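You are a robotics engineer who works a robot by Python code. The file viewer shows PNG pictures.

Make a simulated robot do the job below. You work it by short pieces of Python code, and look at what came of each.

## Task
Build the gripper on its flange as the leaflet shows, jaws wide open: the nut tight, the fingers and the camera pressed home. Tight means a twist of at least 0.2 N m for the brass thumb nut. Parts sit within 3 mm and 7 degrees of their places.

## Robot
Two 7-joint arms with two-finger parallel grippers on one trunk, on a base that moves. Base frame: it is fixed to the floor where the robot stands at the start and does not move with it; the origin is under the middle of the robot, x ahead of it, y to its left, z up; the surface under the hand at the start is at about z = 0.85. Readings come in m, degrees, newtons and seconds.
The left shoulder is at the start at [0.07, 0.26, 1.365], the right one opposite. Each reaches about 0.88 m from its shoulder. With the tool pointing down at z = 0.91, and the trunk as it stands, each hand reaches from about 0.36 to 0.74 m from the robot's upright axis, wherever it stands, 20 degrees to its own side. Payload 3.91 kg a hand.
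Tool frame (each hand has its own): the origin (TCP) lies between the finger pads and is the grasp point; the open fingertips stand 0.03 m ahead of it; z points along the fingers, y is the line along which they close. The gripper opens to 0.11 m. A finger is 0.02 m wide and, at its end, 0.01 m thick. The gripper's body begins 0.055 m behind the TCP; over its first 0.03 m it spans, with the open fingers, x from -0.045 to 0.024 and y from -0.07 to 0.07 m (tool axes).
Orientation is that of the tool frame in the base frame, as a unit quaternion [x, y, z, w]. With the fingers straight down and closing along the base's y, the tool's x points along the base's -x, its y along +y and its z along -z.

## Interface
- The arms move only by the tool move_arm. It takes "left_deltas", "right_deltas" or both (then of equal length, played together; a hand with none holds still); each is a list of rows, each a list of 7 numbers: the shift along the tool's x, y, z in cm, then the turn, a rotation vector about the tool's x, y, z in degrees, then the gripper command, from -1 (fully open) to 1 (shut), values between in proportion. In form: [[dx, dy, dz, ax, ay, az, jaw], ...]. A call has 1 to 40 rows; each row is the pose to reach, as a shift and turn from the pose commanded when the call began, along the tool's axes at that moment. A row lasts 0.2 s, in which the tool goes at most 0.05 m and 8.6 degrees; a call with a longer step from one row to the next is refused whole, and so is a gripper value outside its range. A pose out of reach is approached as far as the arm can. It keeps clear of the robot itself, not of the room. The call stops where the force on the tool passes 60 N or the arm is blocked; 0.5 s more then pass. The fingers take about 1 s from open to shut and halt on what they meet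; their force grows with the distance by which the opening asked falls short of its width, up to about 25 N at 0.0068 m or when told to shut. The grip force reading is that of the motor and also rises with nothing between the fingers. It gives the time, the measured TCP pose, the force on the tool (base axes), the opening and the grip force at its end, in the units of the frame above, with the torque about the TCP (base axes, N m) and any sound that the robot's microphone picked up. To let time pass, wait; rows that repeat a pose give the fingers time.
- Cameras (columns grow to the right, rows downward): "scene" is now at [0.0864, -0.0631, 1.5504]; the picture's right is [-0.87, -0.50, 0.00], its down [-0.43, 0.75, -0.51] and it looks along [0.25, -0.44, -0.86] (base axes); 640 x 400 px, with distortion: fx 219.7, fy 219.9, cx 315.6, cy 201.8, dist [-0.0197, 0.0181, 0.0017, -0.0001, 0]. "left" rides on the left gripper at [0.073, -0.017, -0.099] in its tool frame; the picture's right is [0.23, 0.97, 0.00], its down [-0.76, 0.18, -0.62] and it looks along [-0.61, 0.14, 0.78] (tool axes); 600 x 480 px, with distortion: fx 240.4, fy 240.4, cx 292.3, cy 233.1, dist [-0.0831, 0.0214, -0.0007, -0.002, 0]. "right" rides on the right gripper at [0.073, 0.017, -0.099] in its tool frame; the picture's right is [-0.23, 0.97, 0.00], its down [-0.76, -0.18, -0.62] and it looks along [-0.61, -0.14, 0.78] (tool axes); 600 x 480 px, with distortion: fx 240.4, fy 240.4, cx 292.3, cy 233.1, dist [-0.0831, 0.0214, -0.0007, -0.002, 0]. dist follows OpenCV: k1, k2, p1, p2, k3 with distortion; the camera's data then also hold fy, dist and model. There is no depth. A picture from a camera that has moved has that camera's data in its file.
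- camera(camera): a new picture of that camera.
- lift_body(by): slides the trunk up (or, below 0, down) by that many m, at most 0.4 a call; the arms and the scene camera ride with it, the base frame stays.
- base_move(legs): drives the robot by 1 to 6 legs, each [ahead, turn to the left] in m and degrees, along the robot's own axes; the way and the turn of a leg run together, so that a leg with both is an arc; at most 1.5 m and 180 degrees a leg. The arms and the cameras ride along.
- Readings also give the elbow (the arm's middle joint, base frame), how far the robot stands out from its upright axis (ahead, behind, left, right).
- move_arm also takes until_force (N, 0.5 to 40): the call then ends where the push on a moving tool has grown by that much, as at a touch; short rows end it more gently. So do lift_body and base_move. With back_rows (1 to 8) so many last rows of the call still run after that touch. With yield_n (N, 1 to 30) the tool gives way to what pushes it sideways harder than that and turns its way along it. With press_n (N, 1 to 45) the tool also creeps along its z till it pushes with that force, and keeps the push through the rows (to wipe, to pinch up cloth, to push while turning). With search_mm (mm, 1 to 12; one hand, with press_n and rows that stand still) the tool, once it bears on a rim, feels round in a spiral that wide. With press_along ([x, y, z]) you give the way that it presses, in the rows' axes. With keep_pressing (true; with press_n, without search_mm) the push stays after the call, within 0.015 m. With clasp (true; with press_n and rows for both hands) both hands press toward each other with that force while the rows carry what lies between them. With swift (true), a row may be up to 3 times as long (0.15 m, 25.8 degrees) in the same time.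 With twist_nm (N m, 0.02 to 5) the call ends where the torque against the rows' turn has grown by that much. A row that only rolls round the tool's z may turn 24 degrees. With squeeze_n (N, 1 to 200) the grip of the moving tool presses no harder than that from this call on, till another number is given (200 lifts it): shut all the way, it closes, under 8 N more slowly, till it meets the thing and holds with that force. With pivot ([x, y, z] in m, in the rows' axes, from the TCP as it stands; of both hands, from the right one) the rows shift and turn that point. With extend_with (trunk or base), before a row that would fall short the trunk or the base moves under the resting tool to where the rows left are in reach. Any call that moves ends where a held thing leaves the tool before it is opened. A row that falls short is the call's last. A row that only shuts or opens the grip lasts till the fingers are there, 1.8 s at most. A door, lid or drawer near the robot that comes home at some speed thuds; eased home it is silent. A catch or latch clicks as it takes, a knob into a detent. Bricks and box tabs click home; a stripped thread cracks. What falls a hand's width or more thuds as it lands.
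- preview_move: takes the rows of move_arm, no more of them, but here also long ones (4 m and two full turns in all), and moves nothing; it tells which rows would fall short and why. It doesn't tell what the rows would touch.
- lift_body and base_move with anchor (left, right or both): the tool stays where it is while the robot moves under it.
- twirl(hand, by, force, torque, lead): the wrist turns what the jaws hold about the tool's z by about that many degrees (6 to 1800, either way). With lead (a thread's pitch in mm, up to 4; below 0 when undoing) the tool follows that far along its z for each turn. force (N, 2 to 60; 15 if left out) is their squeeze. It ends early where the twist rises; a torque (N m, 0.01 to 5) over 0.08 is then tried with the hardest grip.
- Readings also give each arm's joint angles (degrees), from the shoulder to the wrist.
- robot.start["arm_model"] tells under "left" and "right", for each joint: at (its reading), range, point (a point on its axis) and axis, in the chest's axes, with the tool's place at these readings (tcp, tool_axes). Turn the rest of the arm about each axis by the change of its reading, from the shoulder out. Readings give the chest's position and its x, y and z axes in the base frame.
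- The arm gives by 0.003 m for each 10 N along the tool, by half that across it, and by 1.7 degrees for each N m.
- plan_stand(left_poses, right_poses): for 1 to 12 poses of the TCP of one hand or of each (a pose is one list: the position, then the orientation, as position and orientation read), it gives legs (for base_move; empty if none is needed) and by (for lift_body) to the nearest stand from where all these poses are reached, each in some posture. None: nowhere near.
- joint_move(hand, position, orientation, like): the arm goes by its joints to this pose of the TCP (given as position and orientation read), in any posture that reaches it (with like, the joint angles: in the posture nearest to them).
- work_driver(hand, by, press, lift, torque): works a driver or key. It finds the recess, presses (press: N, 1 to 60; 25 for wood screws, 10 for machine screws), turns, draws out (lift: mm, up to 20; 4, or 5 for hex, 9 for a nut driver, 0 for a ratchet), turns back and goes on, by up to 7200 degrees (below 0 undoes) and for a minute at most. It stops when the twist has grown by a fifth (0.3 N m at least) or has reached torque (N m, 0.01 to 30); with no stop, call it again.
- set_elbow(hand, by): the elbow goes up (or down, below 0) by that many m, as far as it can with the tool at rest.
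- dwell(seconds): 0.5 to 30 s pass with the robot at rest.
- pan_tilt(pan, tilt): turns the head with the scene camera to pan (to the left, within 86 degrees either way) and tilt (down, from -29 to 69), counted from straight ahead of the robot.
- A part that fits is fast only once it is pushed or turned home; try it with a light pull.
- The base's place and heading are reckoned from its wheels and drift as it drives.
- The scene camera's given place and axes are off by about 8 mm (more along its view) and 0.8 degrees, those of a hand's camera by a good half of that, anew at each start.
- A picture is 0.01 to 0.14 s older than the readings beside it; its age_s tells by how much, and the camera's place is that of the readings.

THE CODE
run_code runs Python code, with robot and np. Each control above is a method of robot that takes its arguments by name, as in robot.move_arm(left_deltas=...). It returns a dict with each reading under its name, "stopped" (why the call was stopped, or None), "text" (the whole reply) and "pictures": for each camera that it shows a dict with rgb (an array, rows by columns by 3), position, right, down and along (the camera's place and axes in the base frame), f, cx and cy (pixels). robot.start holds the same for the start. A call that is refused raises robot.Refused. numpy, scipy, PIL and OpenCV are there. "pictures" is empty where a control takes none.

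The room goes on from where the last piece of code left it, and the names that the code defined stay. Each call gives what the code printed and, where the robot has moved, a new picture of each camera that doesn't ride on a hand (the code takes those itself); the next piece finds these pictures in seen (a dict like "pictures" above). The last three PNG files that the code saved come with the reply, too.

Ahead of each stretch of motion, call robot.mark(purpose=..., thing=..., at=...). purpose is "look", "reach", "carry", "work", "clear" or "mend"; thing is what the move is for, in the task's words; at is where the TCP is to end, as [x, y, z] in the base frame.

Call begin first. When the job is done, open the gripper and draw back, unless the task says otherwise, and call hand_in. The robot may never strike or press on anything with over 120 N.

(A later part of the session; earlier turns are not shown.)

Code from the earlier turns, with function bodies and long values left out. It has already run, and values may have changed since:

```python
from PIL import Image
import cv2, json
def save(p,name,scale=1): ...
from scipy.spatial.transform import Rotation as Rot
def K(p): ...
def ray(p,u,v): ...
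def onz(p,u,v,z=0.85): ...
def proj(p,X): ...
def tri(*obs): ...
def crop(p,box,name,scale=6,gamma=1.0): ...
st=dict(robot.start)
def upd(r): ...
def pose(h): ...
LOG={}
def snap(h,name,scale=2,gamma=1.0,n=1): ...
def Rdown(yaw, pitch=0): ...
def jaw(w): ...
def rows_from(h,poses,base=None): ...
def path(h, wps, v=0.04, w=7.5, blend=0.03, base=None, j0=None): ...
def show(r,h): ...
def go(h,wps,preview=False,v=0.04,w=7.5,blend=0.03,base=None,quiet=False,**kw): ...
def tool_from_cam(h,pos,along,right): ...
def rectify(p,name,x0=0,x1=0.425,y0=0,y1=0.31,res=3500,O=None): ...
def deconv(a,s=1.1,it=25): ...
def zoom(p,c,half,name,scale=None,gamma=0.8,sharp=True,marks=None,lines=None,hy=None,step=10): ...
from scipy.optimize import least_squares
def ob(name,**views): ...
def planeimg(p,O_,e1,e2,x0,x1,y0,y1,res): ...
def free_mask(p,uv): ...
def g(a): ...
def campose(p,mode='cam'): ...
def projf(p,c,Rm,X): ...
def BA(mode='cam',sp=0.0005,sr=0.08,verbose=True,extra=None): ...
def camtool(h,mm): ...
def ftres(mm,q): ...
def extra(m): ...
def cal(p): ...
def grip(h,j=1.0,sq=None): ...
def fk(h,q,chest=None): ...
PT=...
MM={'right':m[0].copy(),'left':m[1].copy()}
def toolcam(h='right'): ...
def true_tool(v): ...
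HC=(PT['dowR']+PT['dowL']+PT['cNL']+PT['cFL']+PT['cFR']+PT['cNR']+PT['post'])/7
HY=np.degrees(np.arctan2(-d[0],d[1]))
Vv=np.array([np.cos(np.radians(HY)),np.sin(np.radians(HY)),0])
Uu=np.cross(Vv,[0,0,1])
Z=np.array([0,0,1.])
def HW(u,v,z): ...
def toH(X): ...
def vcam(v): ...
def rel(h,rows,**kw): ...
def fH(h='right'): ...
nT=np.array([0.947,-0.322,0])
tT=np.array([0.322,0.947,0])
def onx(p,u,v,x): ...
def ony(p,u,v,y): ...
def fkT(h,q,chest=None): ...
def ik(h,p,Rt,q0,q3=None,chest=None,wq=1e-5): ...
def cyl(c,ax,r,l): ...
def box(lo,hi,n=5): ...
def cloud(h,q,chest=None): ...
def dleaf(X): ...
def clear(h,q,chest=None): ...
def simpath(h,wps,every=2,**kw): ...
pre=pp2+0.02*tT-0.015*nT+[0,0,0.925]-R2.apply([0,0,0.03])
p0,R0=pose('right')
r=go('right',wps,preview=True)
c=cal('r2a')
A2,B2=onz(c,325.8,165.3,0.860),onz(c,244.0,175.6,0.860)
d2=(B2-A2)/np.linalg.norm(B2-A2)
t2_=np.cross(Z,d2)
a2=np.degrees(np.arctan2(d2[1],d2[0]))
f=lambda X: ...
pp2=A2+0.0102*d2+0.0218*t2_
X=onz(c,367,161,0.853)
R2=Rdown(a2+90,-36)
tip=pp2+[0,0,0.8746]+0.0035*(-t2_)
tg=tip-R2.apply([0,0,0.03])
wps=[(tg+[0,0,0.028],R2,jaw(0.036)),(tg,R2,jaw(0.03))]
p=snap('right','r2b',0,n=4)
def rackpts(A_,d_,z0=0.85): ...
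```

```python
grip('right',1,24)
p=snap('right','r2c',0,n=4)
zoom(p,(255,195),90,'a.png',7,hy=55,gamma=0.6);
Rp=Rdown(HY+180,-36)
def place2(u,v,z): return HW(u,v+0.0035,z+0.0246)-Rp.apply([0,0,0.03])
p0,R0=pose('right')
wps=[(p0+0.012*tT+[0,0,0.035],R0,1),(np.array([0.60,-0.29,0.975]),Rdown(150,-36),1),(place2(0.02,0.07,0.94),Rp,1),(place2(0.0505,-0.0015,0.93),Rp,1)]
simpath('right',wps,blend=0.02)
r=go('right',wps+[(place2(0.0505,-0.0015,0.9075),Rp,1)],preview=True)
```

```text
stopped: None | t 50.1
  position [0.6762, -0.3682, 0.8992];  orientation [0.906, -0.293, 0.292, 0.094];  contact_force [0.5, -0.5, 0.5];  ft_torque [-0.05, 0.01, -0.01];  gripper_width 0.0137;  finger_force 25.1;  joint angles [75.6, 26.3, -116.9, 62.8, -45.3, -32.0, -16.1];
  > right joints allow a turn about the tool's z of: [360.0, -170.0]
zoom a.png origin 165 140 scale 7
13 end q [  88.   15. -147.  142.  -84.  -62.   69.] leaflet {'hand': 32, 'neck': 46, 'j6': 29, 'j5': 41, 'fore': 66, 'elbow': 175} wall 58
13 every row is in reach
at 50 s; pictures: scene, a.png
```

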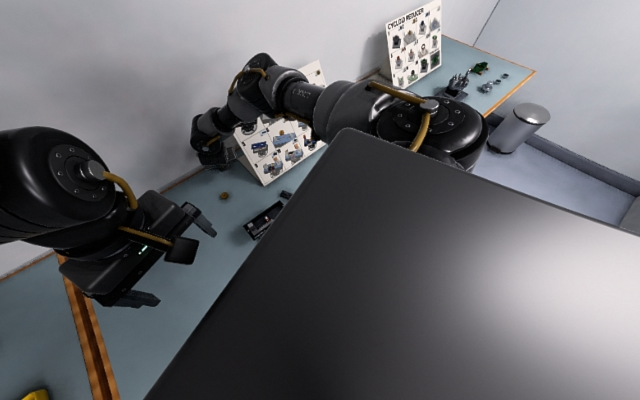

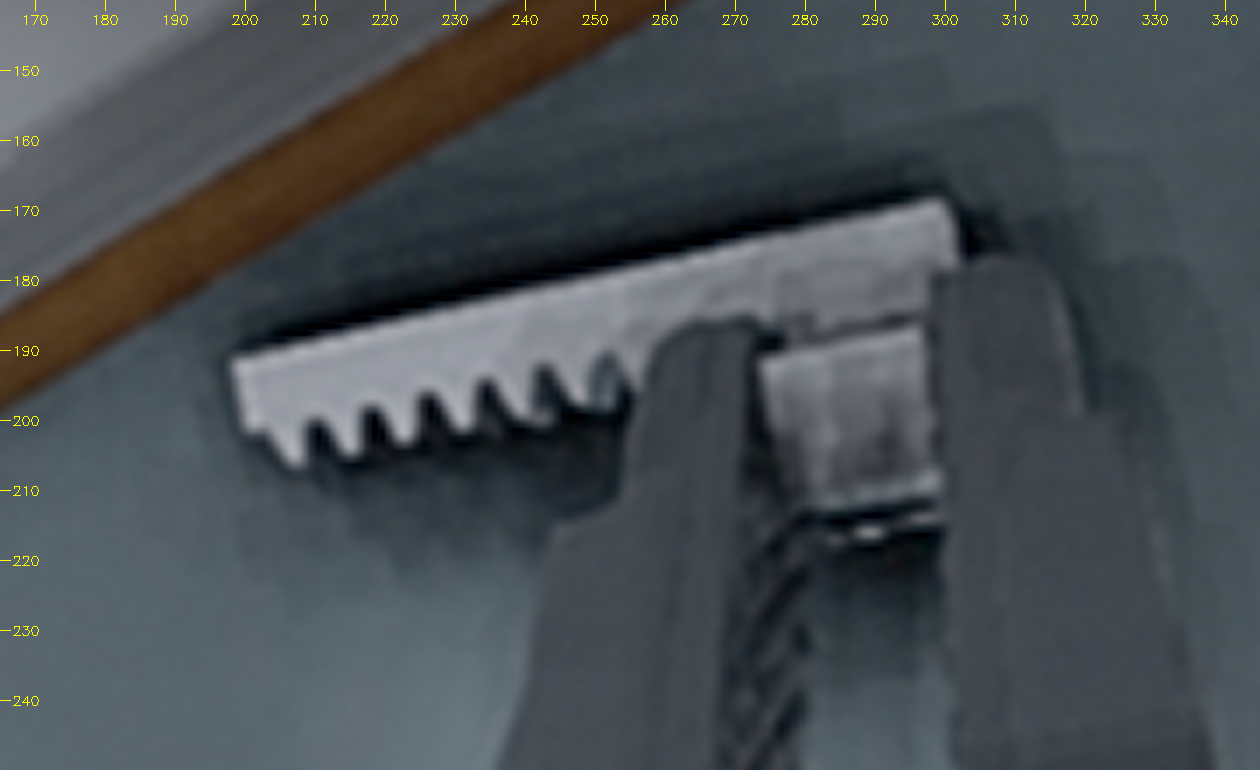

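```python
c=cal('r2c');pc=LOG['r2c']
RK2=np.array([onz(c,*uv,0.860) for uv in[(300.3,167.8),(197.6,191.0)]]);RK2t=pc['tR'].inv().apply(RK2-pc['tp']);print(RK2t,np.linalg.norm(RK2[0]-RK2[1]))
up2=pc['tR'].inv().apply(Z)
robot.mark(purpose='carry',thing='second rack',at=[float(x) for x in place2(0.0525,0,0.9075)])
go('right',wps,blend=0.02,v=0.03)
print(place2(0.0505,-0.0015,0.93),clear('right',st['right_joint angles']),st['chest position'])
p=snap('right','r2d',2,0.7,n=4)
print(toH(p['tp']+p['tR'].apply(RK2t)))
HP=[PT[k] for k in('post','dowR','dowL','spL','spR','cNL','cFL','cFR','cNR')]
zoom(p,(230,215),110,'a.png',6,hy=70,gamma=0.5,marks=proj(cal(p),HP));
```

```text
[[ 0.0065  0.0097  0.0529]
 [ 0.0068 -0.0667  0.0532]] 0.07646201572893259
stopped: None | t 56.0
  position [0.35, -0.2879, 0.9779];  orientation [0.937, -0.162, 0.304, 0.055];  contact_force [0.1, 0.0, -0.4];  ft_torque [-0.02, 0.04, 0.01];  gripper_width 0.0136;  finger_force 25.1;  joint angles [-13.8, 25.5, -11.9, 141.9, -33.1, -95.6, -104.1];
  > right joints allow a turn about the tool's z of: [190.0, -80.0]
[ 0.348  -0.2889  0.9789] ({'hand': 173, 'neck': 277, 'j6': 303, 'j5': 304, 'fore': 333, 'elbow': 394}, 'wall', 396) [0.0004, 0.0003, 1.367]
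[[ 0.059   0.0222  0.9389]
 [-0.0174  0.0232  0.9385]]
zoom a.png origin 120 145 scale 6
at 56 s; pictures: scene, r2d.png, a.png
```

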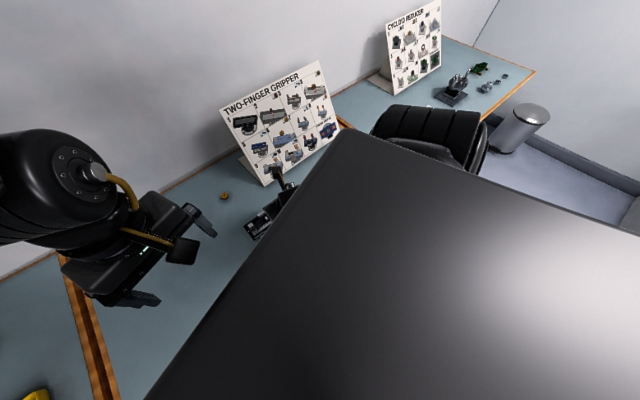

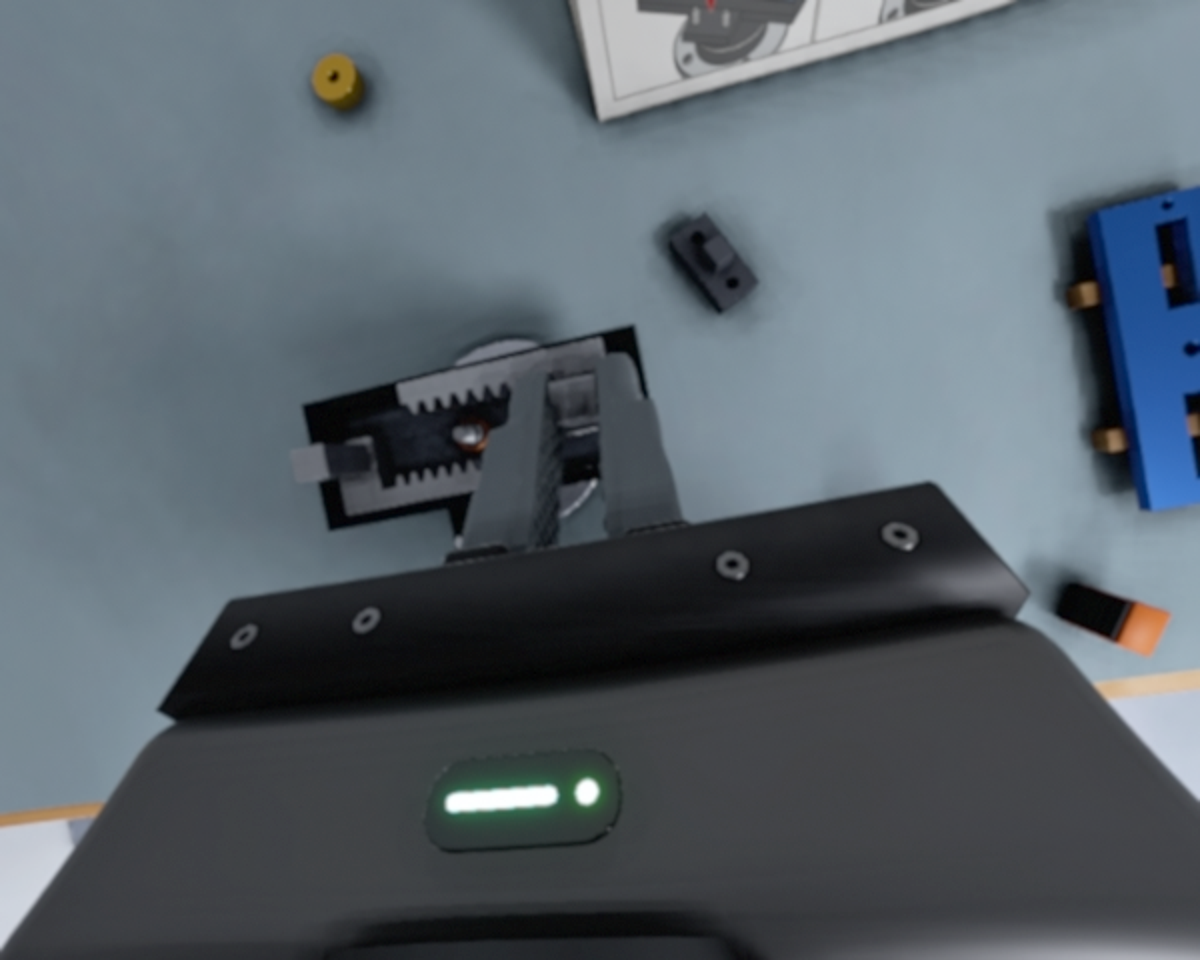

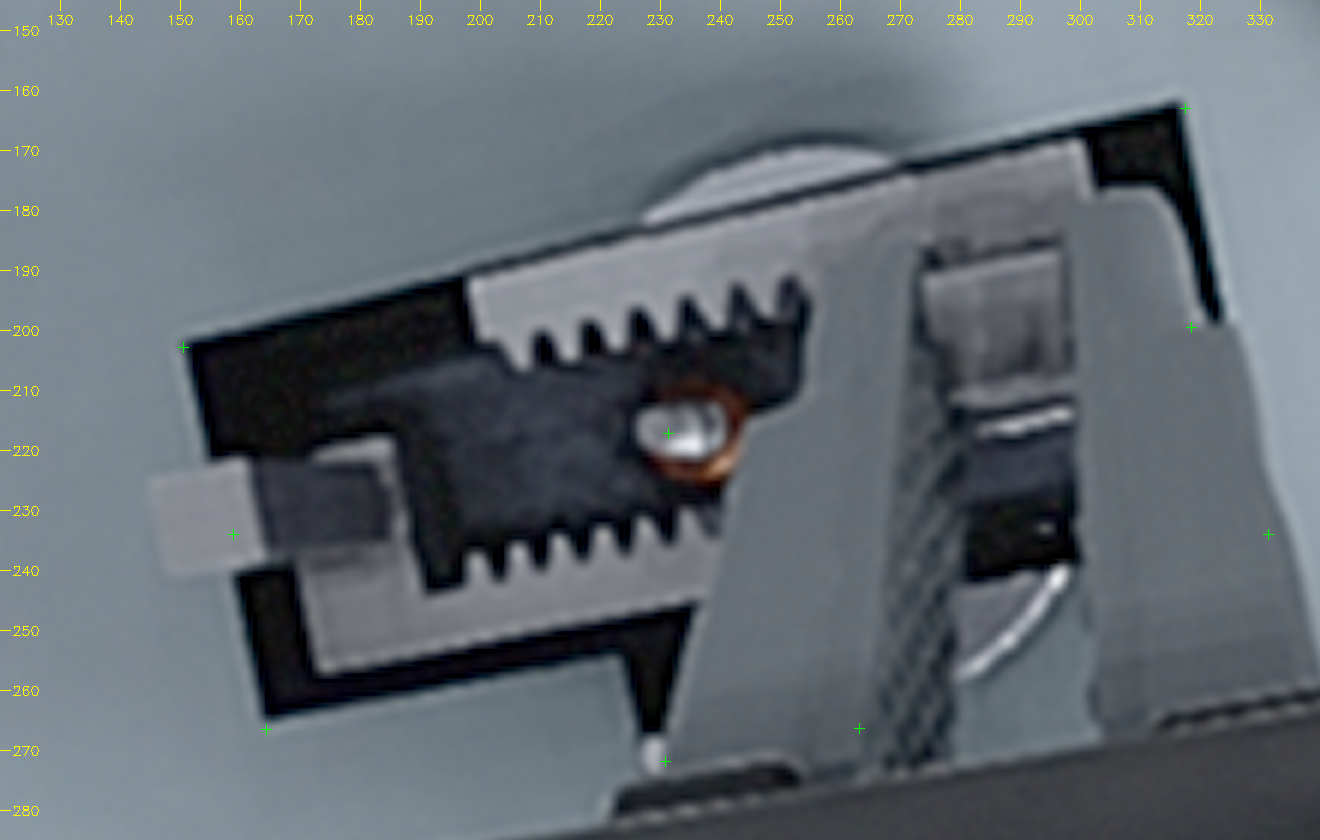

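```python
HM=dict(cNL=(-0.0718,-0.0277,0.9188),cFL=(-0.0718,0.0277,0.9188),cFR=(0.0718,0.0277,0.9188),cNR=(0.0718,-0.0277,0.9188),dowR=(0.0667,0,0.924),dowL=(-0.0667,0,0.924),spR=(0.014,-0.0422,0.9195),spL=(-0.014,-0.0422,0.9195),post=(0,0,0.929))
def pnp(v,obs,sp=1.0,sr=0.15):
    p=LOG[v];ct,Rm=camtool(p['cam'],MM[p['cam']])
    X=np.array([HW(*HM[k]) if isinstance(k,str) else HW(*k) for k in obs]);uv=np.array(list(obs.values()))
    def ps(x): return p['tp']+x[:3]*1e-3,Rot.from_rotvec(np.radians(x[3:]))*p['tR']
    def f(x):
        t,Rr=ps(x);return np.r_[((projf(p,t+Rr.apply(ct),Rr.as_matrix()@Rm,X)-uv)/0.5).ravel(),x[:3]/sp,x[3:]/sr]
    s=least_squares(f,np.zeros(6));t,Rr=ps(s.x)
    print('pnp d',np.round(s.x,2),'res',np.round(s.fun[:-6]*0.5,1))
    p['tp0'],p['tR0']=p.get('tp0',p['tp']),p.get('tR0',p['tR']);p['tp'],p['tR']=t,Rr
    return t,Rr
t,Rr=pnp('r2d',dict(cFL=(149.8,201.7),cFR=(317.3,161.2),cNL=(164.3,265.2),spL=(229.5,271)))
print('rack2',toH(t+Rr.apply(RK2t)),'up',Rr.apply(up2))
c=cal('r2d');print('rack1',toH([onz(c,*uv,0.9175) for uv in[(172.7,257.2),(235,245.5),(185.3,217.3),(203.3,233.7)]]))
print(st['right_elbow'],min(v[:,2].min() for k,v in cloud('right',st['right_joint angles']).items() if k!='hand'))
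```

```text
pnp d [-0.94  0.26 -0.24  0.01  0.05  0.01] res [ 0.4  0.  -0.1  0.  -0.5  0.1  0.1 -0. ]
rack2 [[ 0.0591  0.0212  0.9387]
 [-0.0174  0.0222  0.9382]] up [-0.002   0.0065  1.    ]
rack1 [[-0.0627 -0.0224  0.9175]
 [-0.0058 -0.0229  0.9175]
 [-0.0434  0.0082  0.9175]
 [-0.0306 -0.0082  0.9175]]
[0.0177, -0.4173, 1.024] 0.9467106462828132
at 56 s; pictures: none, as the robot has not moved
```

```python
def relH(h,steps,piv=None,**kw):
    # steps: (du,dv,dz in mm, yaw deg, jaw) from the commanded pose; piv: point in tool frame that the yaw turns about
    p0,R0=pose(h);pv=R0.apply(piv) if piv is not None else np.zeros(3);ps=[]
    for du,dv,dz,dy,j in steps:
        Ry=Rot.from_euler('z',dy,degrees=True)
        ps.append((p0+1e-3*(du*Uu+dv*Vv+dz*Z)+pv-Ry.apply(pv),Ry*R0,j))
    r=rel(h,rows_from(h,ps),**kw);print('  H pos',np.round(toH(st[h+'_position'])*1e3,1),'force UVz',np.round(fH(h),1));return r
relH('right',[(0.5,-0.3,-3,0.4,1),(1,-0.6,-6,0.75,1)]+[(1,-0.6,-z,0.75,1) for z in[9,12,15,18,20,22,24,26]],piv=[0,0,0.024],until_force=3)
p=snap('right','r2e',0,n=4)
print(toH(p['tp']+p['tR'].apply(RK2t)))
zoom(p,(230,215),110,'a.png',6,hy=70,gamma=0.45,marks=proj(cal(p),HP));
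```

```text
stopped: stopped in row 10 (right hand): the force on the tool changed by as much as was asked; the commanded pose now lies on the row's line, as far along as the tool got | t 58.4
  position [0.3477, -0.2885, 0.9577];  orientation [0.939, -0.154, 0.304, 0.052];  contact_force [0.6, 1.2, 1.4];  ft_torque [0.05, -0.01, 0.01];  gripper_width 0.0136;  finger_force 25.4;  joint angles [-13.3, 28.0, -12.8, 139.1, -42.8, -92.0, -92.8];
  > right joints allow a turn about the tool's z of: [280.0, -90.0]
  > stopped in row 10 (right hand): the force on the tool changed by as much as was asked; the commanded pose now lies on the row's line, as far along as the tool got
  H pos [ 50.2 -16.  957.7] force UVz [-1.3  0.2  1.4]
[[ 0.0597  0.0204  0.9187]
 [-0.0168  0.02    0.9183]]
zoom a.png origin 120 145 scale 6
at 58 s; pictures: scene, a.png
```

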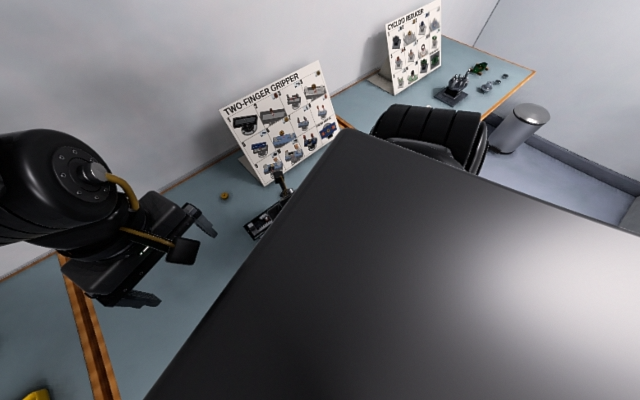

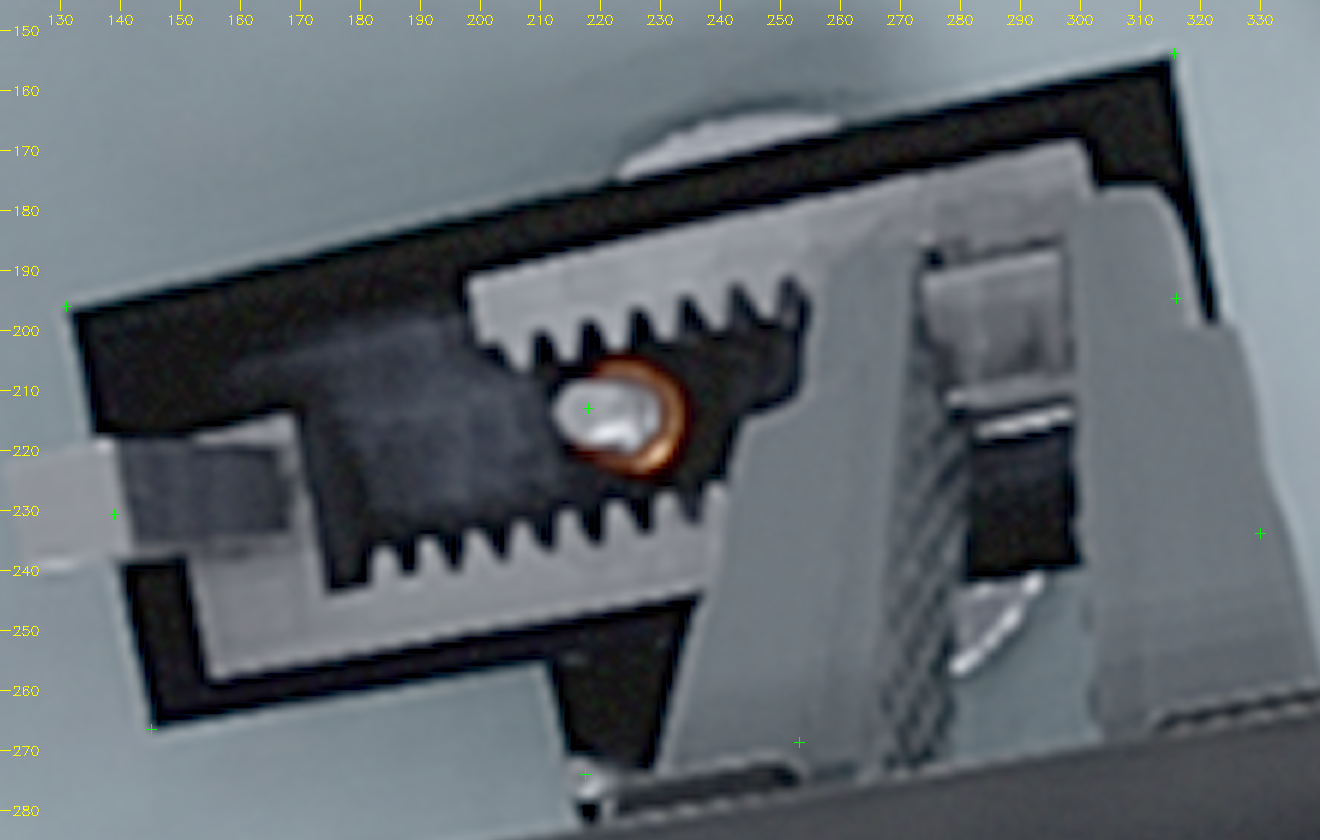

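```python
t,Rr=pnp('r2e',dict(cFL=(131.5,196.5),cFR=(315.3,153.8),cNL=(145.8,266),spL=(217,274.3)))
rr=toH(t+Rr.apply(RK2t));print('rack2',rr)
c=cal('r2e');print('rack1',toH([onz(c,*uv,0.9175) for uv in[(154.7,258.5),(236,243.7)]]))
du=(0.0630-rr[0,0])*1e3;dv=(0.0229-rr[:,1].mean())*1e3;dy=np.degrees((rr[1,1]-rr[0,1])/0.0764)
print(du,dv,dy)
robot.mark(purpose='work',thing='second rack',at=[float(x) for x in place2(0.053,0,0.9075)])
relH('right',[(du*k,dv*k,0.1,dy*min(1,2*k),1) for k in[0.3,0.6,0.85,1,1,1]],piv=[0,0,0.024],until_force=5)
p=snap('right','r2f',0,n=4)
print(toH(p['tp']+p['tR'].apply(RK2t)))
zoom(p,(230,215),110,'a.png',6,hy=70,gamma=0.45,marks=proj(cal(p),HP));
```

```text
pnp d [-0.06 -0.23  0.68  0.03  0.01 -0.03] res [ 0.2 -0.2  0.2 -0.  -0.2  0.4 -0.2 -0.2]
rack2 [[ 0.0599  0.0204  0.9193]
 [-0.0165  0.0201  0.919 ]]
rack1 [[-0.0635 -0.023   0.9175]
 [ 0.0043 -0.0228  0.9175]]
3.0602597881952547 2.686813946165222 -0.22278770727349928
stopped: None | t 59.9
  position [0.3482, -0.2897, 0.9579];  orientation [0.939, -0.154, 0.302, 0.053];  contact_force [-0.2, 0.4, -2.0];  ft_torque [0.01, 0.07, 0.01];  gripper_width 0.0136;  finger_force 25.0;  joint angles [-13.5, 28.0, -12.4, 139.0, -41.3, -91.7, -94.5];
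  > right joints allow a turn about the tool's z of: [280.0, -80.0]
  H pos [ 51.2 -15.2 957.9] force UVz [-0.3 -0.3 -2. ]
[[ 0.0608  0.0211  0.9188]
 [-0.0157  0.0208  0.9182]]
zoom a.png origin 120 145 scale 6
at 60 s; pictures: scene, a.png
```

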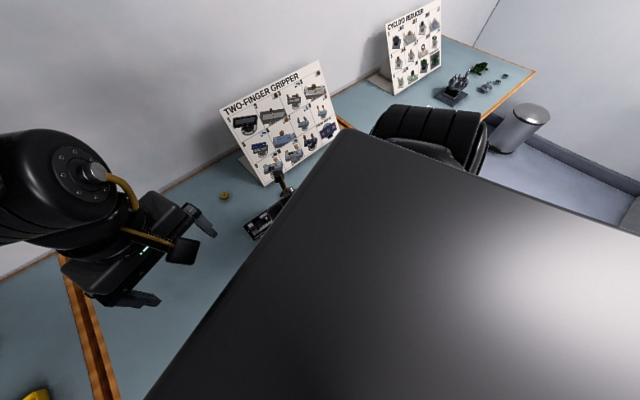

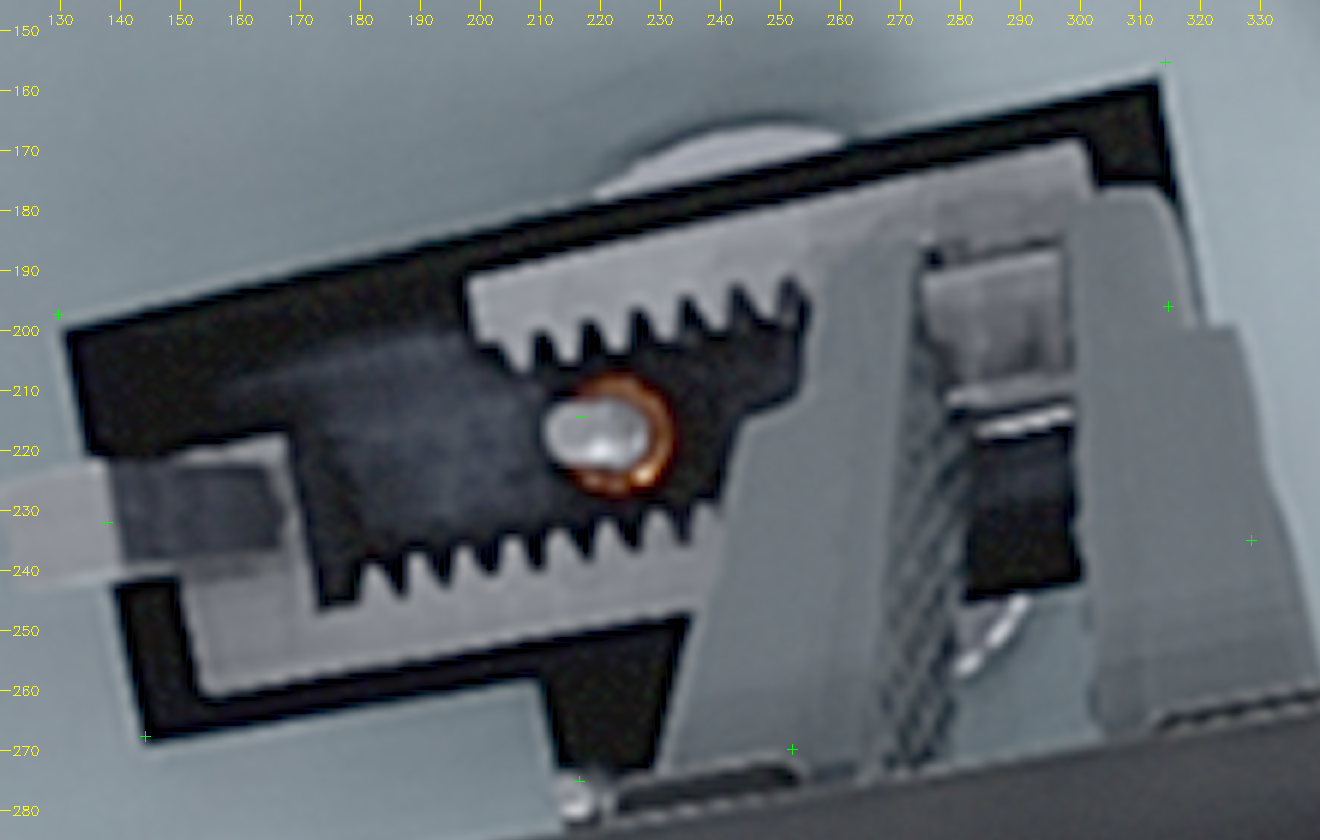

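```python
t,Rr=pnp('r2f',dict(cFL=(130.5,199.7),cFR=(313.3,157.3),cNL=(144,269.2),spL=(215.8,277.7)),sp=2)
rr=toH(t+Rr.apply(RK2t));print('rack2',rr)
c=cal('r2f');print('rack1',toH([onz(c,*uv,0.9175) for uv in[(153,261.3),(236,246.5)]]))
def topview(v,z,u0=-0.08,u1=0.08,v0=-0.06,v1=0.04,res=9000,name='a.png',gamma=0.5,lines=None,sharp=True,grid=10):
    q=cal(v)
    if sharp:
        if 'dec' not in LOG[v]: LOG[v]['dec']=deconv(q['avg'],1.0 if q['cam']=='right' else 0.6,8)
        q['avg']=LOG[v]['dec']
    im=planeimg(q,HC+z*Z,Uu,Vv,u0,u1,v0,v1,res)[0]
    im=np.ascontiguousarray((np.clip(im/255,0,1)**gamma*255).astype(np.uint8))
    f=lambda u,v:(int(round((u-u0)*res)),int(round((v1-v)*res)))
    for u in range(int(np.ceil(u0*1e3/grid))*grid,int(u1*1e3),grid): cv2.line(im,(f(u/1e3,0)[0],0),(f(u/1e3,0)[0],10),(255,255,0),1);cv2.putText(im,str(u),(f(u/1e3,0)[0]-12,24),0,0.45,(255,255,0),1)
    for w in range(int(np.ceil(v0*1e3/grid))*grid,int(v1*1e3),grid): cv2.line(im,(0,f(0,w/1e3)[1]),(10,f(0,w/1e3)[1]),(255,255,0),1);cv2.putText(im,str(w),(12,f(0,w/1e3)[1]+5),0,0.45,(255,255,0),1)
    for l in lines or []:
        for a_,b_ in zip(l[:-1],l[1:]): cv2.line(im,f(*a_[:2]),f(*b_[:2]),(0,255,0),1,cv2.LINE_AA)
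    if name: Image.fromarray(im).save(name)
    return im
rect=lambda a,b,cu=0,cv=0:[(cu-a,cv-b),(cu+a,cv-b),(cu+a,cv+b),(cu-a,cv+b),(cu-a,cv-b)]
topview('r2f',0.918,v0=-0.04,lines=[rect(0.0718,0.0277),[(0,-0.03),(0,0.03)]],gamma=0.4);
```

```text
pnp d [ 1.02 -1.26  0.79  0.   -0.03 -0.03] res [-0.3 -0.1  0.3  0.1  0.4  0.3 -0.4 -0.4]
rack2 [[ 0.0617  0.0225  0.9196]
 [-0.0148  0.0222  0.919 ]]
rack1 [[-0.0638 -0.0226  0.9175]
 [ 0.0055 -0.0227  0.9175]]
at 60 s; pictures: a.png
```

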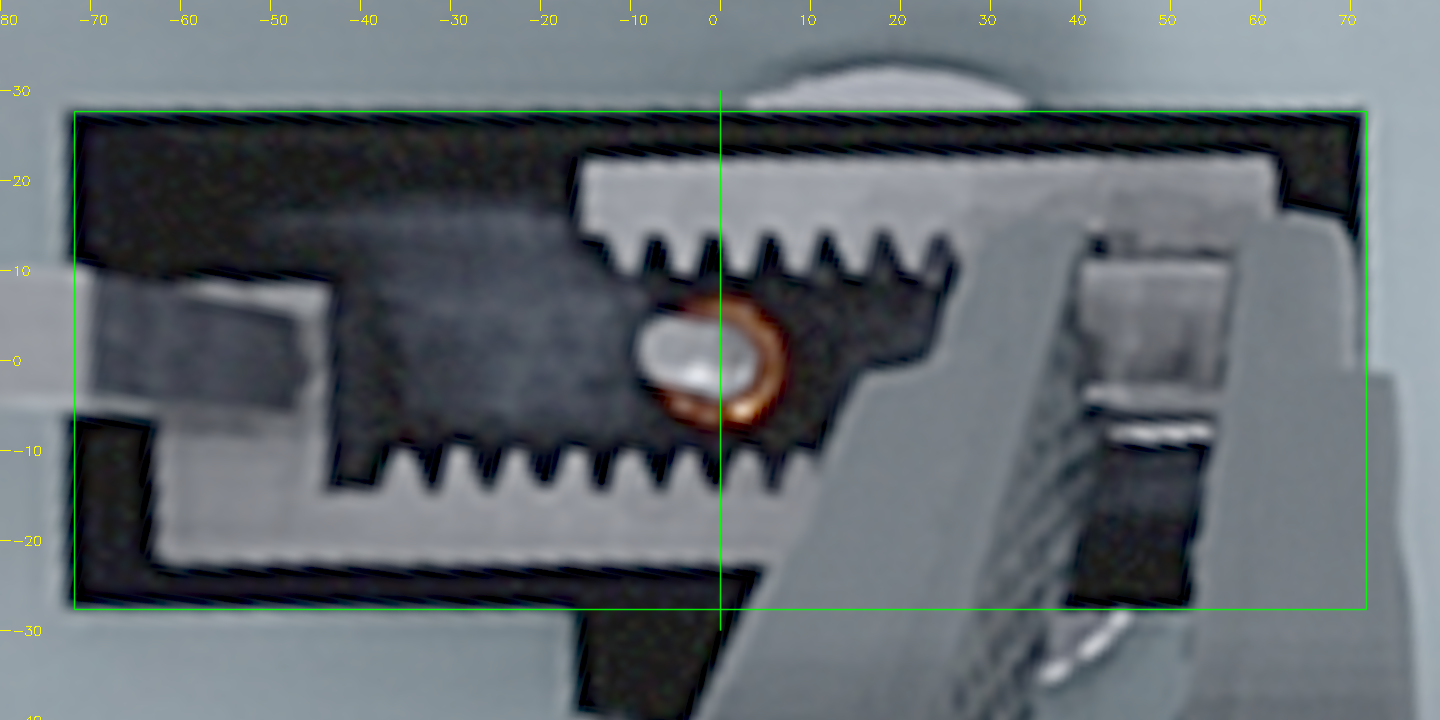

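```python
relH('right',[(u,0.2,-0.2,0,1) for u in[0.6,1.2,1.7,2.1,2.1,2.1]],until_force=4)
p=snap('right','r2g',0,n=4)
zoom(p,(230,215),110,'b.png',6,hy=70,gamma=0.45,marks=proj(cal(p),HP));
```

```text
stopped: stopped in row 4 (right hand): the force on the tool changed by as much as was asked; the commanded pose now lies on the row's line, as far along as the tool got | t 61.3
  position [0.3496, -0.2914, 0.9582];  orientation [0.939, -0.154, 0.304, 0.052];  contact_force [0.1, -0.4, -0.3];  ft_torque [0.06, -0.02, 0.0];  gripper_width 0.0136;  finger_force 25.2;  joint angles [-13.5, 28.3, -12.3, 138.9, -41.8, -91.4, -93.8];
  > right joints allow a turn about the tool's z of: [280.0, -80.0]
  > stopped in row 4 (right hand): the force on the tool changed by as much as was asked; the commanded pose now lies on the row's line, as far along as the tool got
  H pos [ 52.3 -13.3 958.2] force UVz [ 0.3  0.2 -0.3]
zoom b.png origin 120 145 scale 6
at 61 s; pictures: scene, b.png
```

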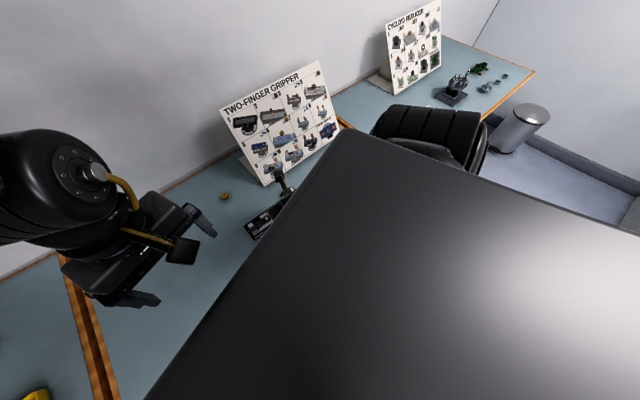

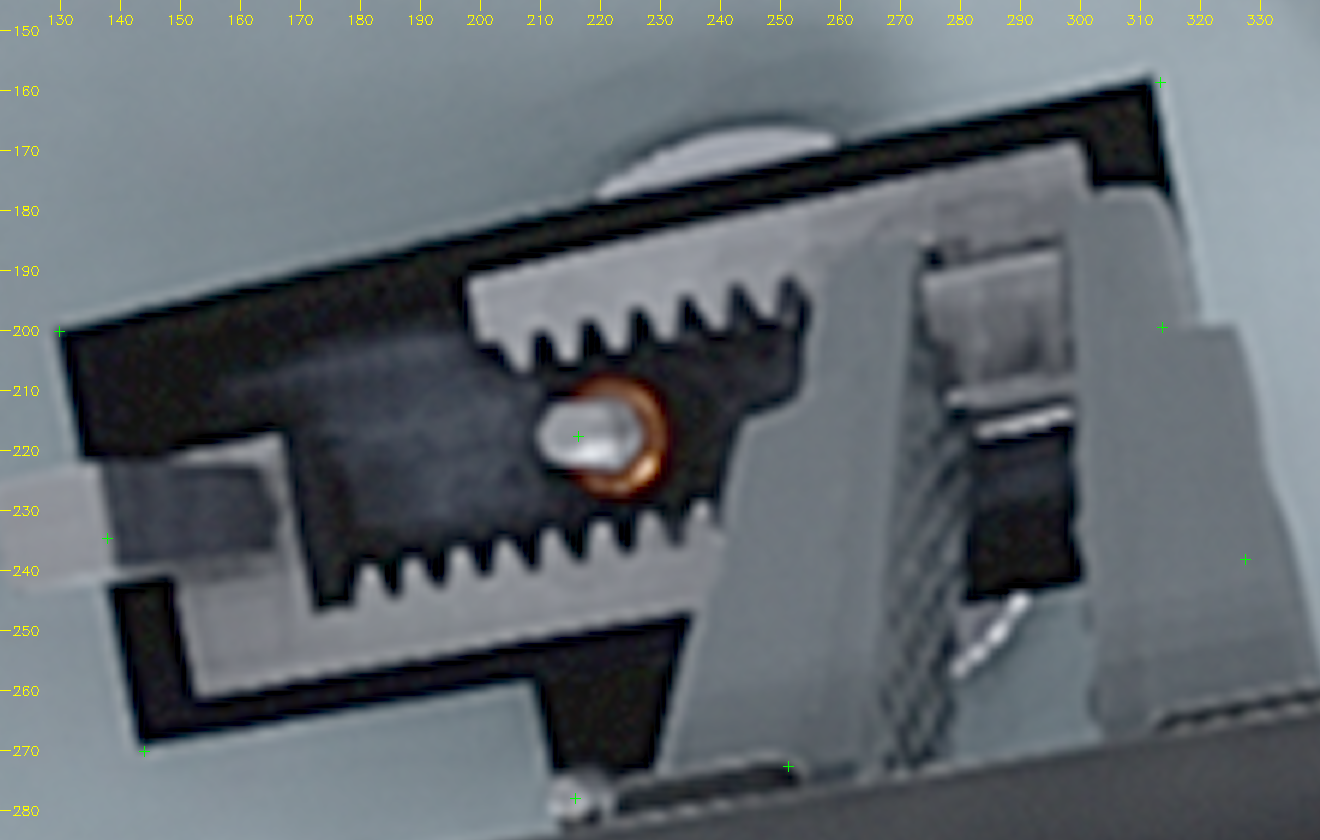

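```python
def polar(q,c,z,r0,r1,chan=None,n=360):
    a=np.arange(n)*2*np.pi/n;rs=np.linspace(r0,r1,6)
    X=np.array([c[0],c[1],z])+rs[:,None,None]*np.stack([np.cos(a),np.sin(a),0*a],1)[None]
    uv=proj(q,X.reshape(-1,3)).reshape(len(rs),n,2).astype(np.float32)
    im=cv2.remap(q['avg'].astype(np.float32),uv[...,0],uv[...,1],cv2.INTER_CUBIC).mean(0)
    return a,im
def phase(q,c,z,r0=0.0105,r1=0.0125,sect=None):
    a,im=polar(q,c,z,r0,r1);y=im[:,0]-im[:,2];w=np.ones_like(a) if sect is None else sect(np.degrees(a))
    y=y-(y*w).sum()/w.sum()
    return np.degrees(np.angle((w*y*np.exp(12j*a)).sum()))/12
c=cal('bush1');pc_=onz(c,387.2,159.6,0.860);print(pc_,phase(c,pc_,0.860))
ph=phase(c,pc_,0.860)
yaws=[y for y in ph+15+30*np.arange(0,9) if 120<y<190];print(yaws)
p0,R0=pose('right')
Yp=yaws[1]
wps=[(p0+[0,0,0.035],R0,jaw(0.024)),(np.array([0.30,-0.44,1.03]),Rdown(Yp,-10),jaw(0.045)),(np.array([0.16,-0.575,0.98]),Rdown(Yp),jaw(0.045)),(np.array([pc_[0],pc_[1],0.92]),Rdown(Yp),jaw(0.045))]
r=go('right',wps,preview=True)
```

```text
[ 0.1426 -0.583   0.86  ] 1.8319761921019164
[np.float64(136.8319761921019), np.float64(166.8319761921019)]
14 right hand would fall short: row 3, 4, 5, 6, 7, 8, 9, 10, 11, 12, 13, 14 (row 3: joint 4 at its end (1 is at the shoulder); short by 0.03 m and 6.0 degrees; another posture of the arm reaches the last pose; with extend_with the robot looks for a place from which the rows are in reach)
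at 61 s; pictures: scene
```

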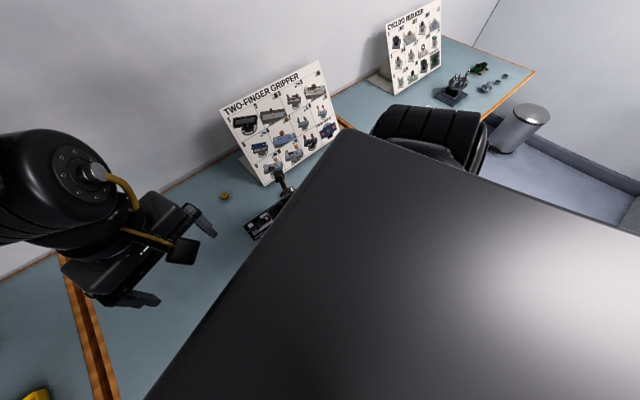

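```python
pp=np.array([pc_[0],pc_[1],0])
for nm,w in dict(
 a=[(p0+[0.01,0,0.025],R0,-1),(np.array([0.40,-0.31,1.02]),Rdown(160,0),-1),(np.array([0.30,-0.44,1.02]),Rdown(Yp),-1),(pp+[0.02,0.01,0.98],Rdown(Yp),-1),(pp+[0,0,0.92],Rdown(Yp),-1)],
 b=[(p0+[0.01,0,0.025],R0,-1),(np.array([0.36,-0.40,1.0]),Rdown(160,-25),-1),(np.array([0.28,-0.55,0.99]),Rdown(Yp,0),-1),(pp+[0.02,0.0,0.97],Rdown(Yp),-1),(pp+[0,0,0.92],Rdown(Yp),-1)],
 c=[(p0+[0.01,0,0.025],R0,-1),(np.array([0.36,-0.40,1.0]),Rdown(140,-25),-1),(np.array([0.26,-0.55,0.99]),Rdown(107,0),-1),(pp+[0.02,0.0,0.97],Rdown(107),-1),(pp+[0,0,0.92],Rdown(107),-1)],
 d=[(p0+[0.01,0,0.025],R0,-1),(np.array([0.38,-0.30,1.0]),Rdown(140,-25),-1),(np.array([0.38,-0.33,1.0]),Rdown(107,0),-1),(pp+[0.02,0.0,0.97],Rdown(107),-1),(pp+[0,0,0.92],Rdown(107),-1)],
 ).items():
    print(nm);go('right',[(a,b,jaw(0.03)) for a,b,_ in w],preview=True)
q0=np.array(st['right_joint angles'])
for y in [Yp,Yp-30,Yp-60]:
    q1,e=ik('right',pp+[0.01,0,1.0],Rdown(y),[2,100,-59,110,-33,-8,27-(y-72)]);print(y,np.round(q1),e)
    qa=q0.copy()
    for s_ in np.linspace(0,1,7):
        x,Rm,P_,A_=fkT('right',q0+(q1-q0)*s_);print('   ',np.round(x,3),np.round(Rm[:,2],2),clear('right',q0+(q1-q0)*s_)[0]['hand'])
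```

```text
a
19 right hand would fall short: row 5, 6, 7, 8, 9, 10, 11, 12, 13, 14, 15, 16, 17, 18, 19 (row 5: joint 6 at its end (1 is at the shoulder); short by 0.005 m and 3.0 degrees; another posture of the arm reaches the last pose; with extend_with the robot looks for a place from which the rows are in reach)
b
15 right hand would fall short: row 5, 6, 7, 8, 9, 10, 11, 12, 13, 14, 15 (row 5: joint 5, 7 at its end (1 is at the shoulder); short by 0.005 m and 1.0 degrees; another posture of the arm reaches the last pose; with extend_with the robot looks for a place from which the rows are in reach)
c
16 right hand would fall short: row 8, 9, 10, 11, 12, 13, 14, 15, 16 (row 8: joint 6 at its end (1 is at the shoulder); short by 0.031 m and 7.0 degrees; another posture of the arm reaches the last pose; with extend_with the robot looks for a place from which the rows are in reach)
d
22 right hand would fall short: row 7, 8, 9, 10, 11, 12, 13, 14, 15, 16, 17, 18, 19, 20, 21, 22 (row 7: joint 5, 6 at its end (1 is at the shoulder); short by 0.004 m and 6.0 degrees; another posture of the arm reaches the last pose; with extend_with the robot looks for a place from which the rows are in reach)
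166.8319761921019 [  4. 112. -71. 125. -22. -10. -65.] 1.4317956218509955e-06
    [ 0.349 -0.291  0.958] [ 0.55 -0.19 -0.81] 163
    [ 0.351 -0.291  0.943] [ 0.57 -0.05 -0.82] 149
    [ 0.332 -0.314  0.924] [ 0.51  0.05 -0.86] 148
    [ 0.299 -0.362  0.911] [ 0.39  0.08 -0.92] 161
    [ 0.256 -0.431  0.916] [ 0.25  0.07 -0.97] 179
    [ 0.207 -0.509  0.945] [ 0.11  0.04 -0.99] 197
    [ 0.153 -0.583  1.   ] [-0.  0. -1.] 241
136.8319761921019 [  4. 112. -71. 125. -22. -10. -35.] 1.4324275847719788e-06
    [ 0.349 -0.291  0.958] [ 0.55 -0.19 -0.81] 163
    [ 0.351 -0.291  0.943] [ 0.57 -0.05 -0.82] 150
    [ 0.332 -0.314  0.924] [ 0.51  0.05 -0.86] 151
    [ 0.299 -0.362  0.911] [ 0.39  0.08 -0.92] 168
    [ 0.256 -0.431  0.916] [ 0.25  0.07 -0.97] 184
    [ 0.207 -0.509  0.945] [ 0.11  0.04 -0.99] 204
    [ 0.153 -0.583  1.   ] [-0.  0. -1.] 249
106.8319761921019 [  4. 112. -71. 125. -22. -10.  -5.] 1.4326268830202778e-06
    [ 0.349 -0.291  0.958] [ 0.55 -0.19 -0.81] 163
    [ 0.351 -0.291  0.943] [ 0.57 -0.05 -0.82] 152
    [ 0.332 -0.314  0.924] [ 0.51  0.05 -0.86] 155
    [ 0.299 -0.362  0.911] [ 0.39  0.08 -0.92] 171
    [ 0.256 -0.431  0.916] [ 0.25  0.07 -0.97] 187
    [ 0.207 -0.509  0.945] [ 0.11  0.04 -0.99] 212
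    [ 0.153 -0.583  1.   ] [-0.  0. -1.] 256
at 61 s; pictures: scene
```

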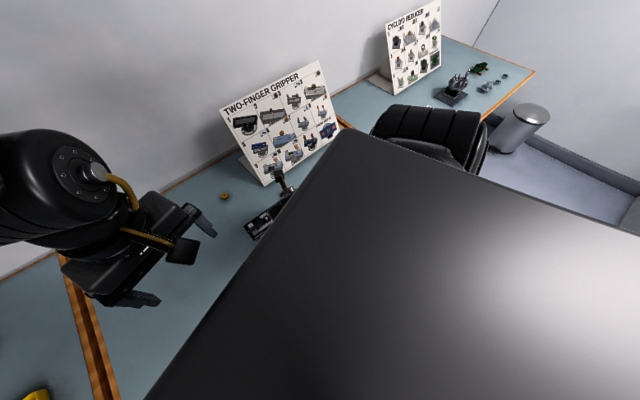

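```python
wps=[(p0+[0.004,-0.001,0.028],R0,jaw(0.024)),(np.array([0.415,-0.315,1.04]),Rdown(HY+180,-34),jaw(0.045))]
r=go('right',wps,preview=True,blend=0.015)
if 'every row' in r['text']:
    robot.mark(purpose='clear',thing='second rack',at=[0.415,-0.315,1.04])
    grip('right',jaw(0.024))
    go('right',wps,blend=0.015)
    p=snap('right','r2h',0,n=4)
    zoom(p,(230,250),110,'b.png',6,hy=70,gamma=0.45,marks=proj(cal(p),HP));
    q0=np.array(st['right_joint angles'])
    q1,e=ik('right',pp+[0.01,0,1.02],Rdown(Yp),[2,100,-59,110,-33,-8,27-(Yp-72)])
    for s_ in np.linspace(0,1,7):
        x,Rm,P_,A_=fkT('right',q0+(q1-q0)*s_);print('   ',np.round(x,3),np.round(Rm[:,2],2),clear('right',q0+(q1-q0)*s_)[0])
```

```text
5 every row is in reach
stopped: None | t 61.9
  position [0.3489, -0.2921, 0.9576];  orientation [0.939, -0.154, 0.304, 0.052];  contact_force [0.2, 0.2, -0.8];  ft_torque [0.0, 0.01, 0.01];  gripper_width 0.0244;  finger_force 0.1;  joint angles [-13.4, 28.2, -12.3, 138.7, -41.5, -91.3, -94.2];
  > right joints allow a turn about the tool's z of: [280.0, -80.0]
stopped: None | t 63.8
  position [0.4153, -0.3152, 1.0402];  orientation [0.943, -0.163, 0.288, 0.048];  contact_force [-0.1, 0.0, 0.4];  ft_torque [-0.01, 0.0, 0.02];  gripper_width 0.0455;  finger_force 0.0;  joint angles [-1.3, 19.6, -8.9, 140.3, 2.4, -106.7, -147.6];
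  > right joints allow a turn about the tool's z of: [110.0, -30.0]
zoom b.png origin 120 180 scale 6
    [ 0.416 -0.315  1.041] [ 0.53 -0.19 -0.83] {'hand': 134, 'neck': 234, 'j6': 267, 'j5': 274, 'fore': 298, 'elbow': 337}
    [ 0.448 -0.322  1.047] [ 0.7  -0.19 -0.69] {'hand': 103, 'neck': 224, 'j6': 256, 'j5': 263, 'fore': 287, 'elbow': 325}
    [ 0.449 -0.328  1.029] [ 0.76 -0.08 -0.64] {'hand': 89, 'neck': 214, 'j6': 247, 'j5': 255, 'fore': 281, 'elbow': 330}
    [ 0.416 -0.355  0.995] [ 0.71  0.04 -0.71] {'hand': 91, 'neck': 209, 'j6': 241, 'j5': 254, 'fore': 284, 'elbow': 350}
    [ 0.351 -0.415  0.966] [ 0.53  0.08 -0.84] {'hand': 117, 'neck': 218, 'j6': 244, 'j5': 265, 'fore': 299, 'elbow': 385}
    [ 0.26  -0.5    0.969] [ 0.28  0.05 -0.96] {'hand': 179, 'neck': 251, 'j6': 266, 'j5': 294, 'fore': 332, 'elbow': 441}
    [ 0.153 -0.583  1.02 ] [-0.  0. -1.] {'hand': 249, 'neck': 315, 'j6': 317, 'j5': 348, 'fore': 384, 'elbow': 515}
at 64 s; pictures: scene, b.png
```

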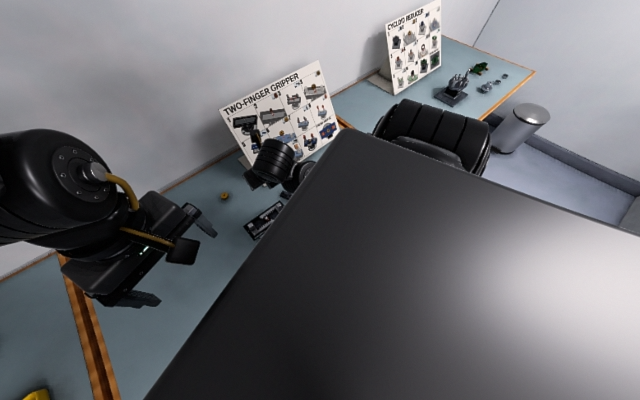

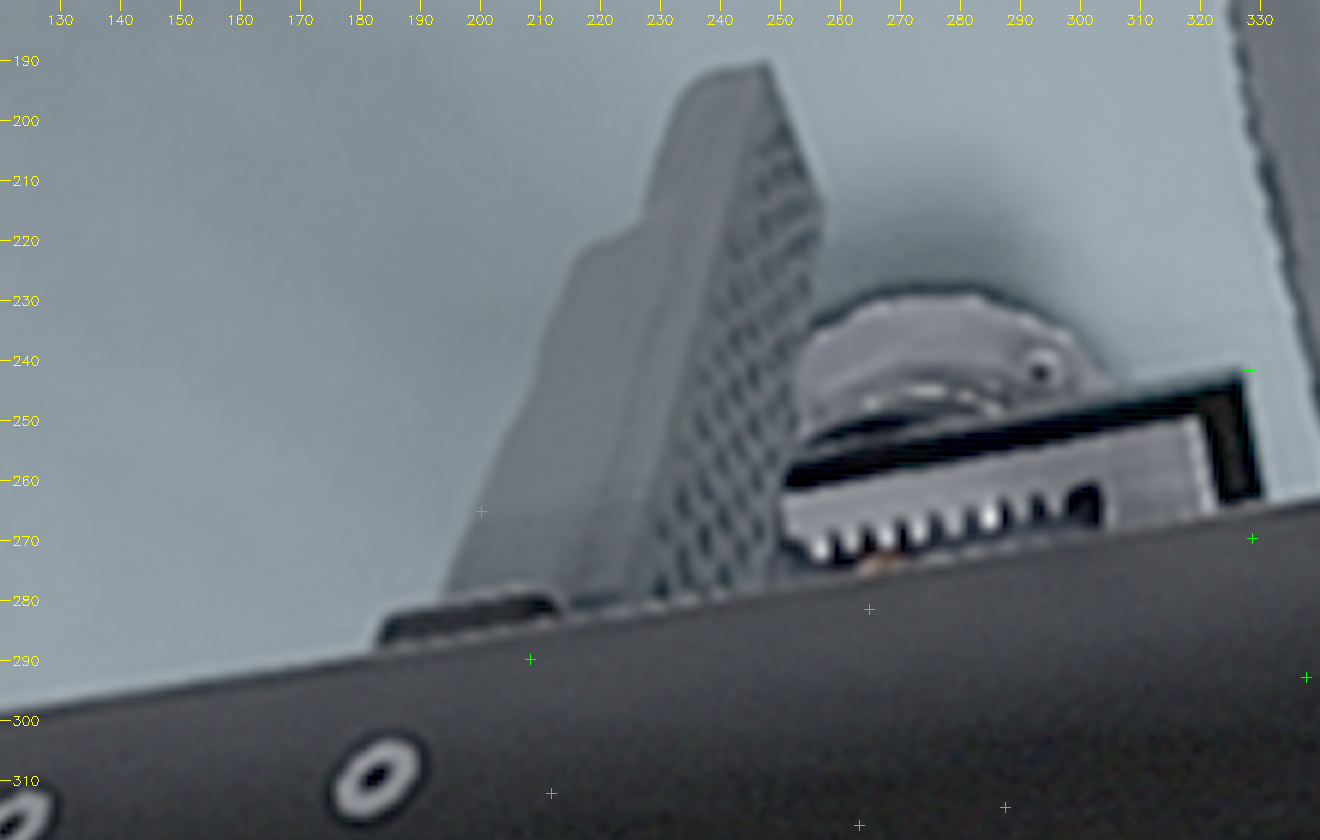

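```python
robot.mark(purpose='reach',thing='pinion',at=[float(pp[0]),float(pp[1]),0.885])
r=upd(robot.joint_move(hand='right',position=[float(x) for x in pp+[0.008,0,1.03]],orientation=[float(x) for x in Rdown(Yp).as_quat()],like=[float(x) for x in q1]));show(r,'right')
p=snap('right','p0',0,n=2)
go('right',[(pp+[0,0,0.91],Rdown(Yp),jaw(0.044))],v=0.035)
p=snap('right','p1',2,0.7,n=4)
zoom(p,(290,180),40,'a.png',12,gamma=0.6);
```

```text
stopped: None | t 67.7
  position [0.1519, -0.5833, 1.0289];  orientation [0.994, -0.114, -0.002, -0.002];  contact_force [0.0, -0.2, -1.1];  ft_torque [0.0, 0.01, -0.03];  gripper_width 0.0455;  finger_force 0.0;  joint angles [5.9, 117.4, -71.0, 127.8, -23.0, -7.2, -64.5];
stopped: None | t 69.6
  position [0.1403, -0.5846, 0.9117];  orientation [0.993, -0.117, 0.002, 0.003];  contact_force [-0.5, -0.1, 0.0];  ft_torque [0.0, 0.0, 0.02];  gripper_width 0.0446;  finger_force 0.0;  joint angles [3.2, 99.5, -75.9, 115.6, -17.6, -15.4, -69.5];
  > right joints allow a turn about the tool's z of: [240.0, -100.0]
zoom a.png origin 250 140 scale 12
at 70 s; pictures: scene, p1.png, a.png
```

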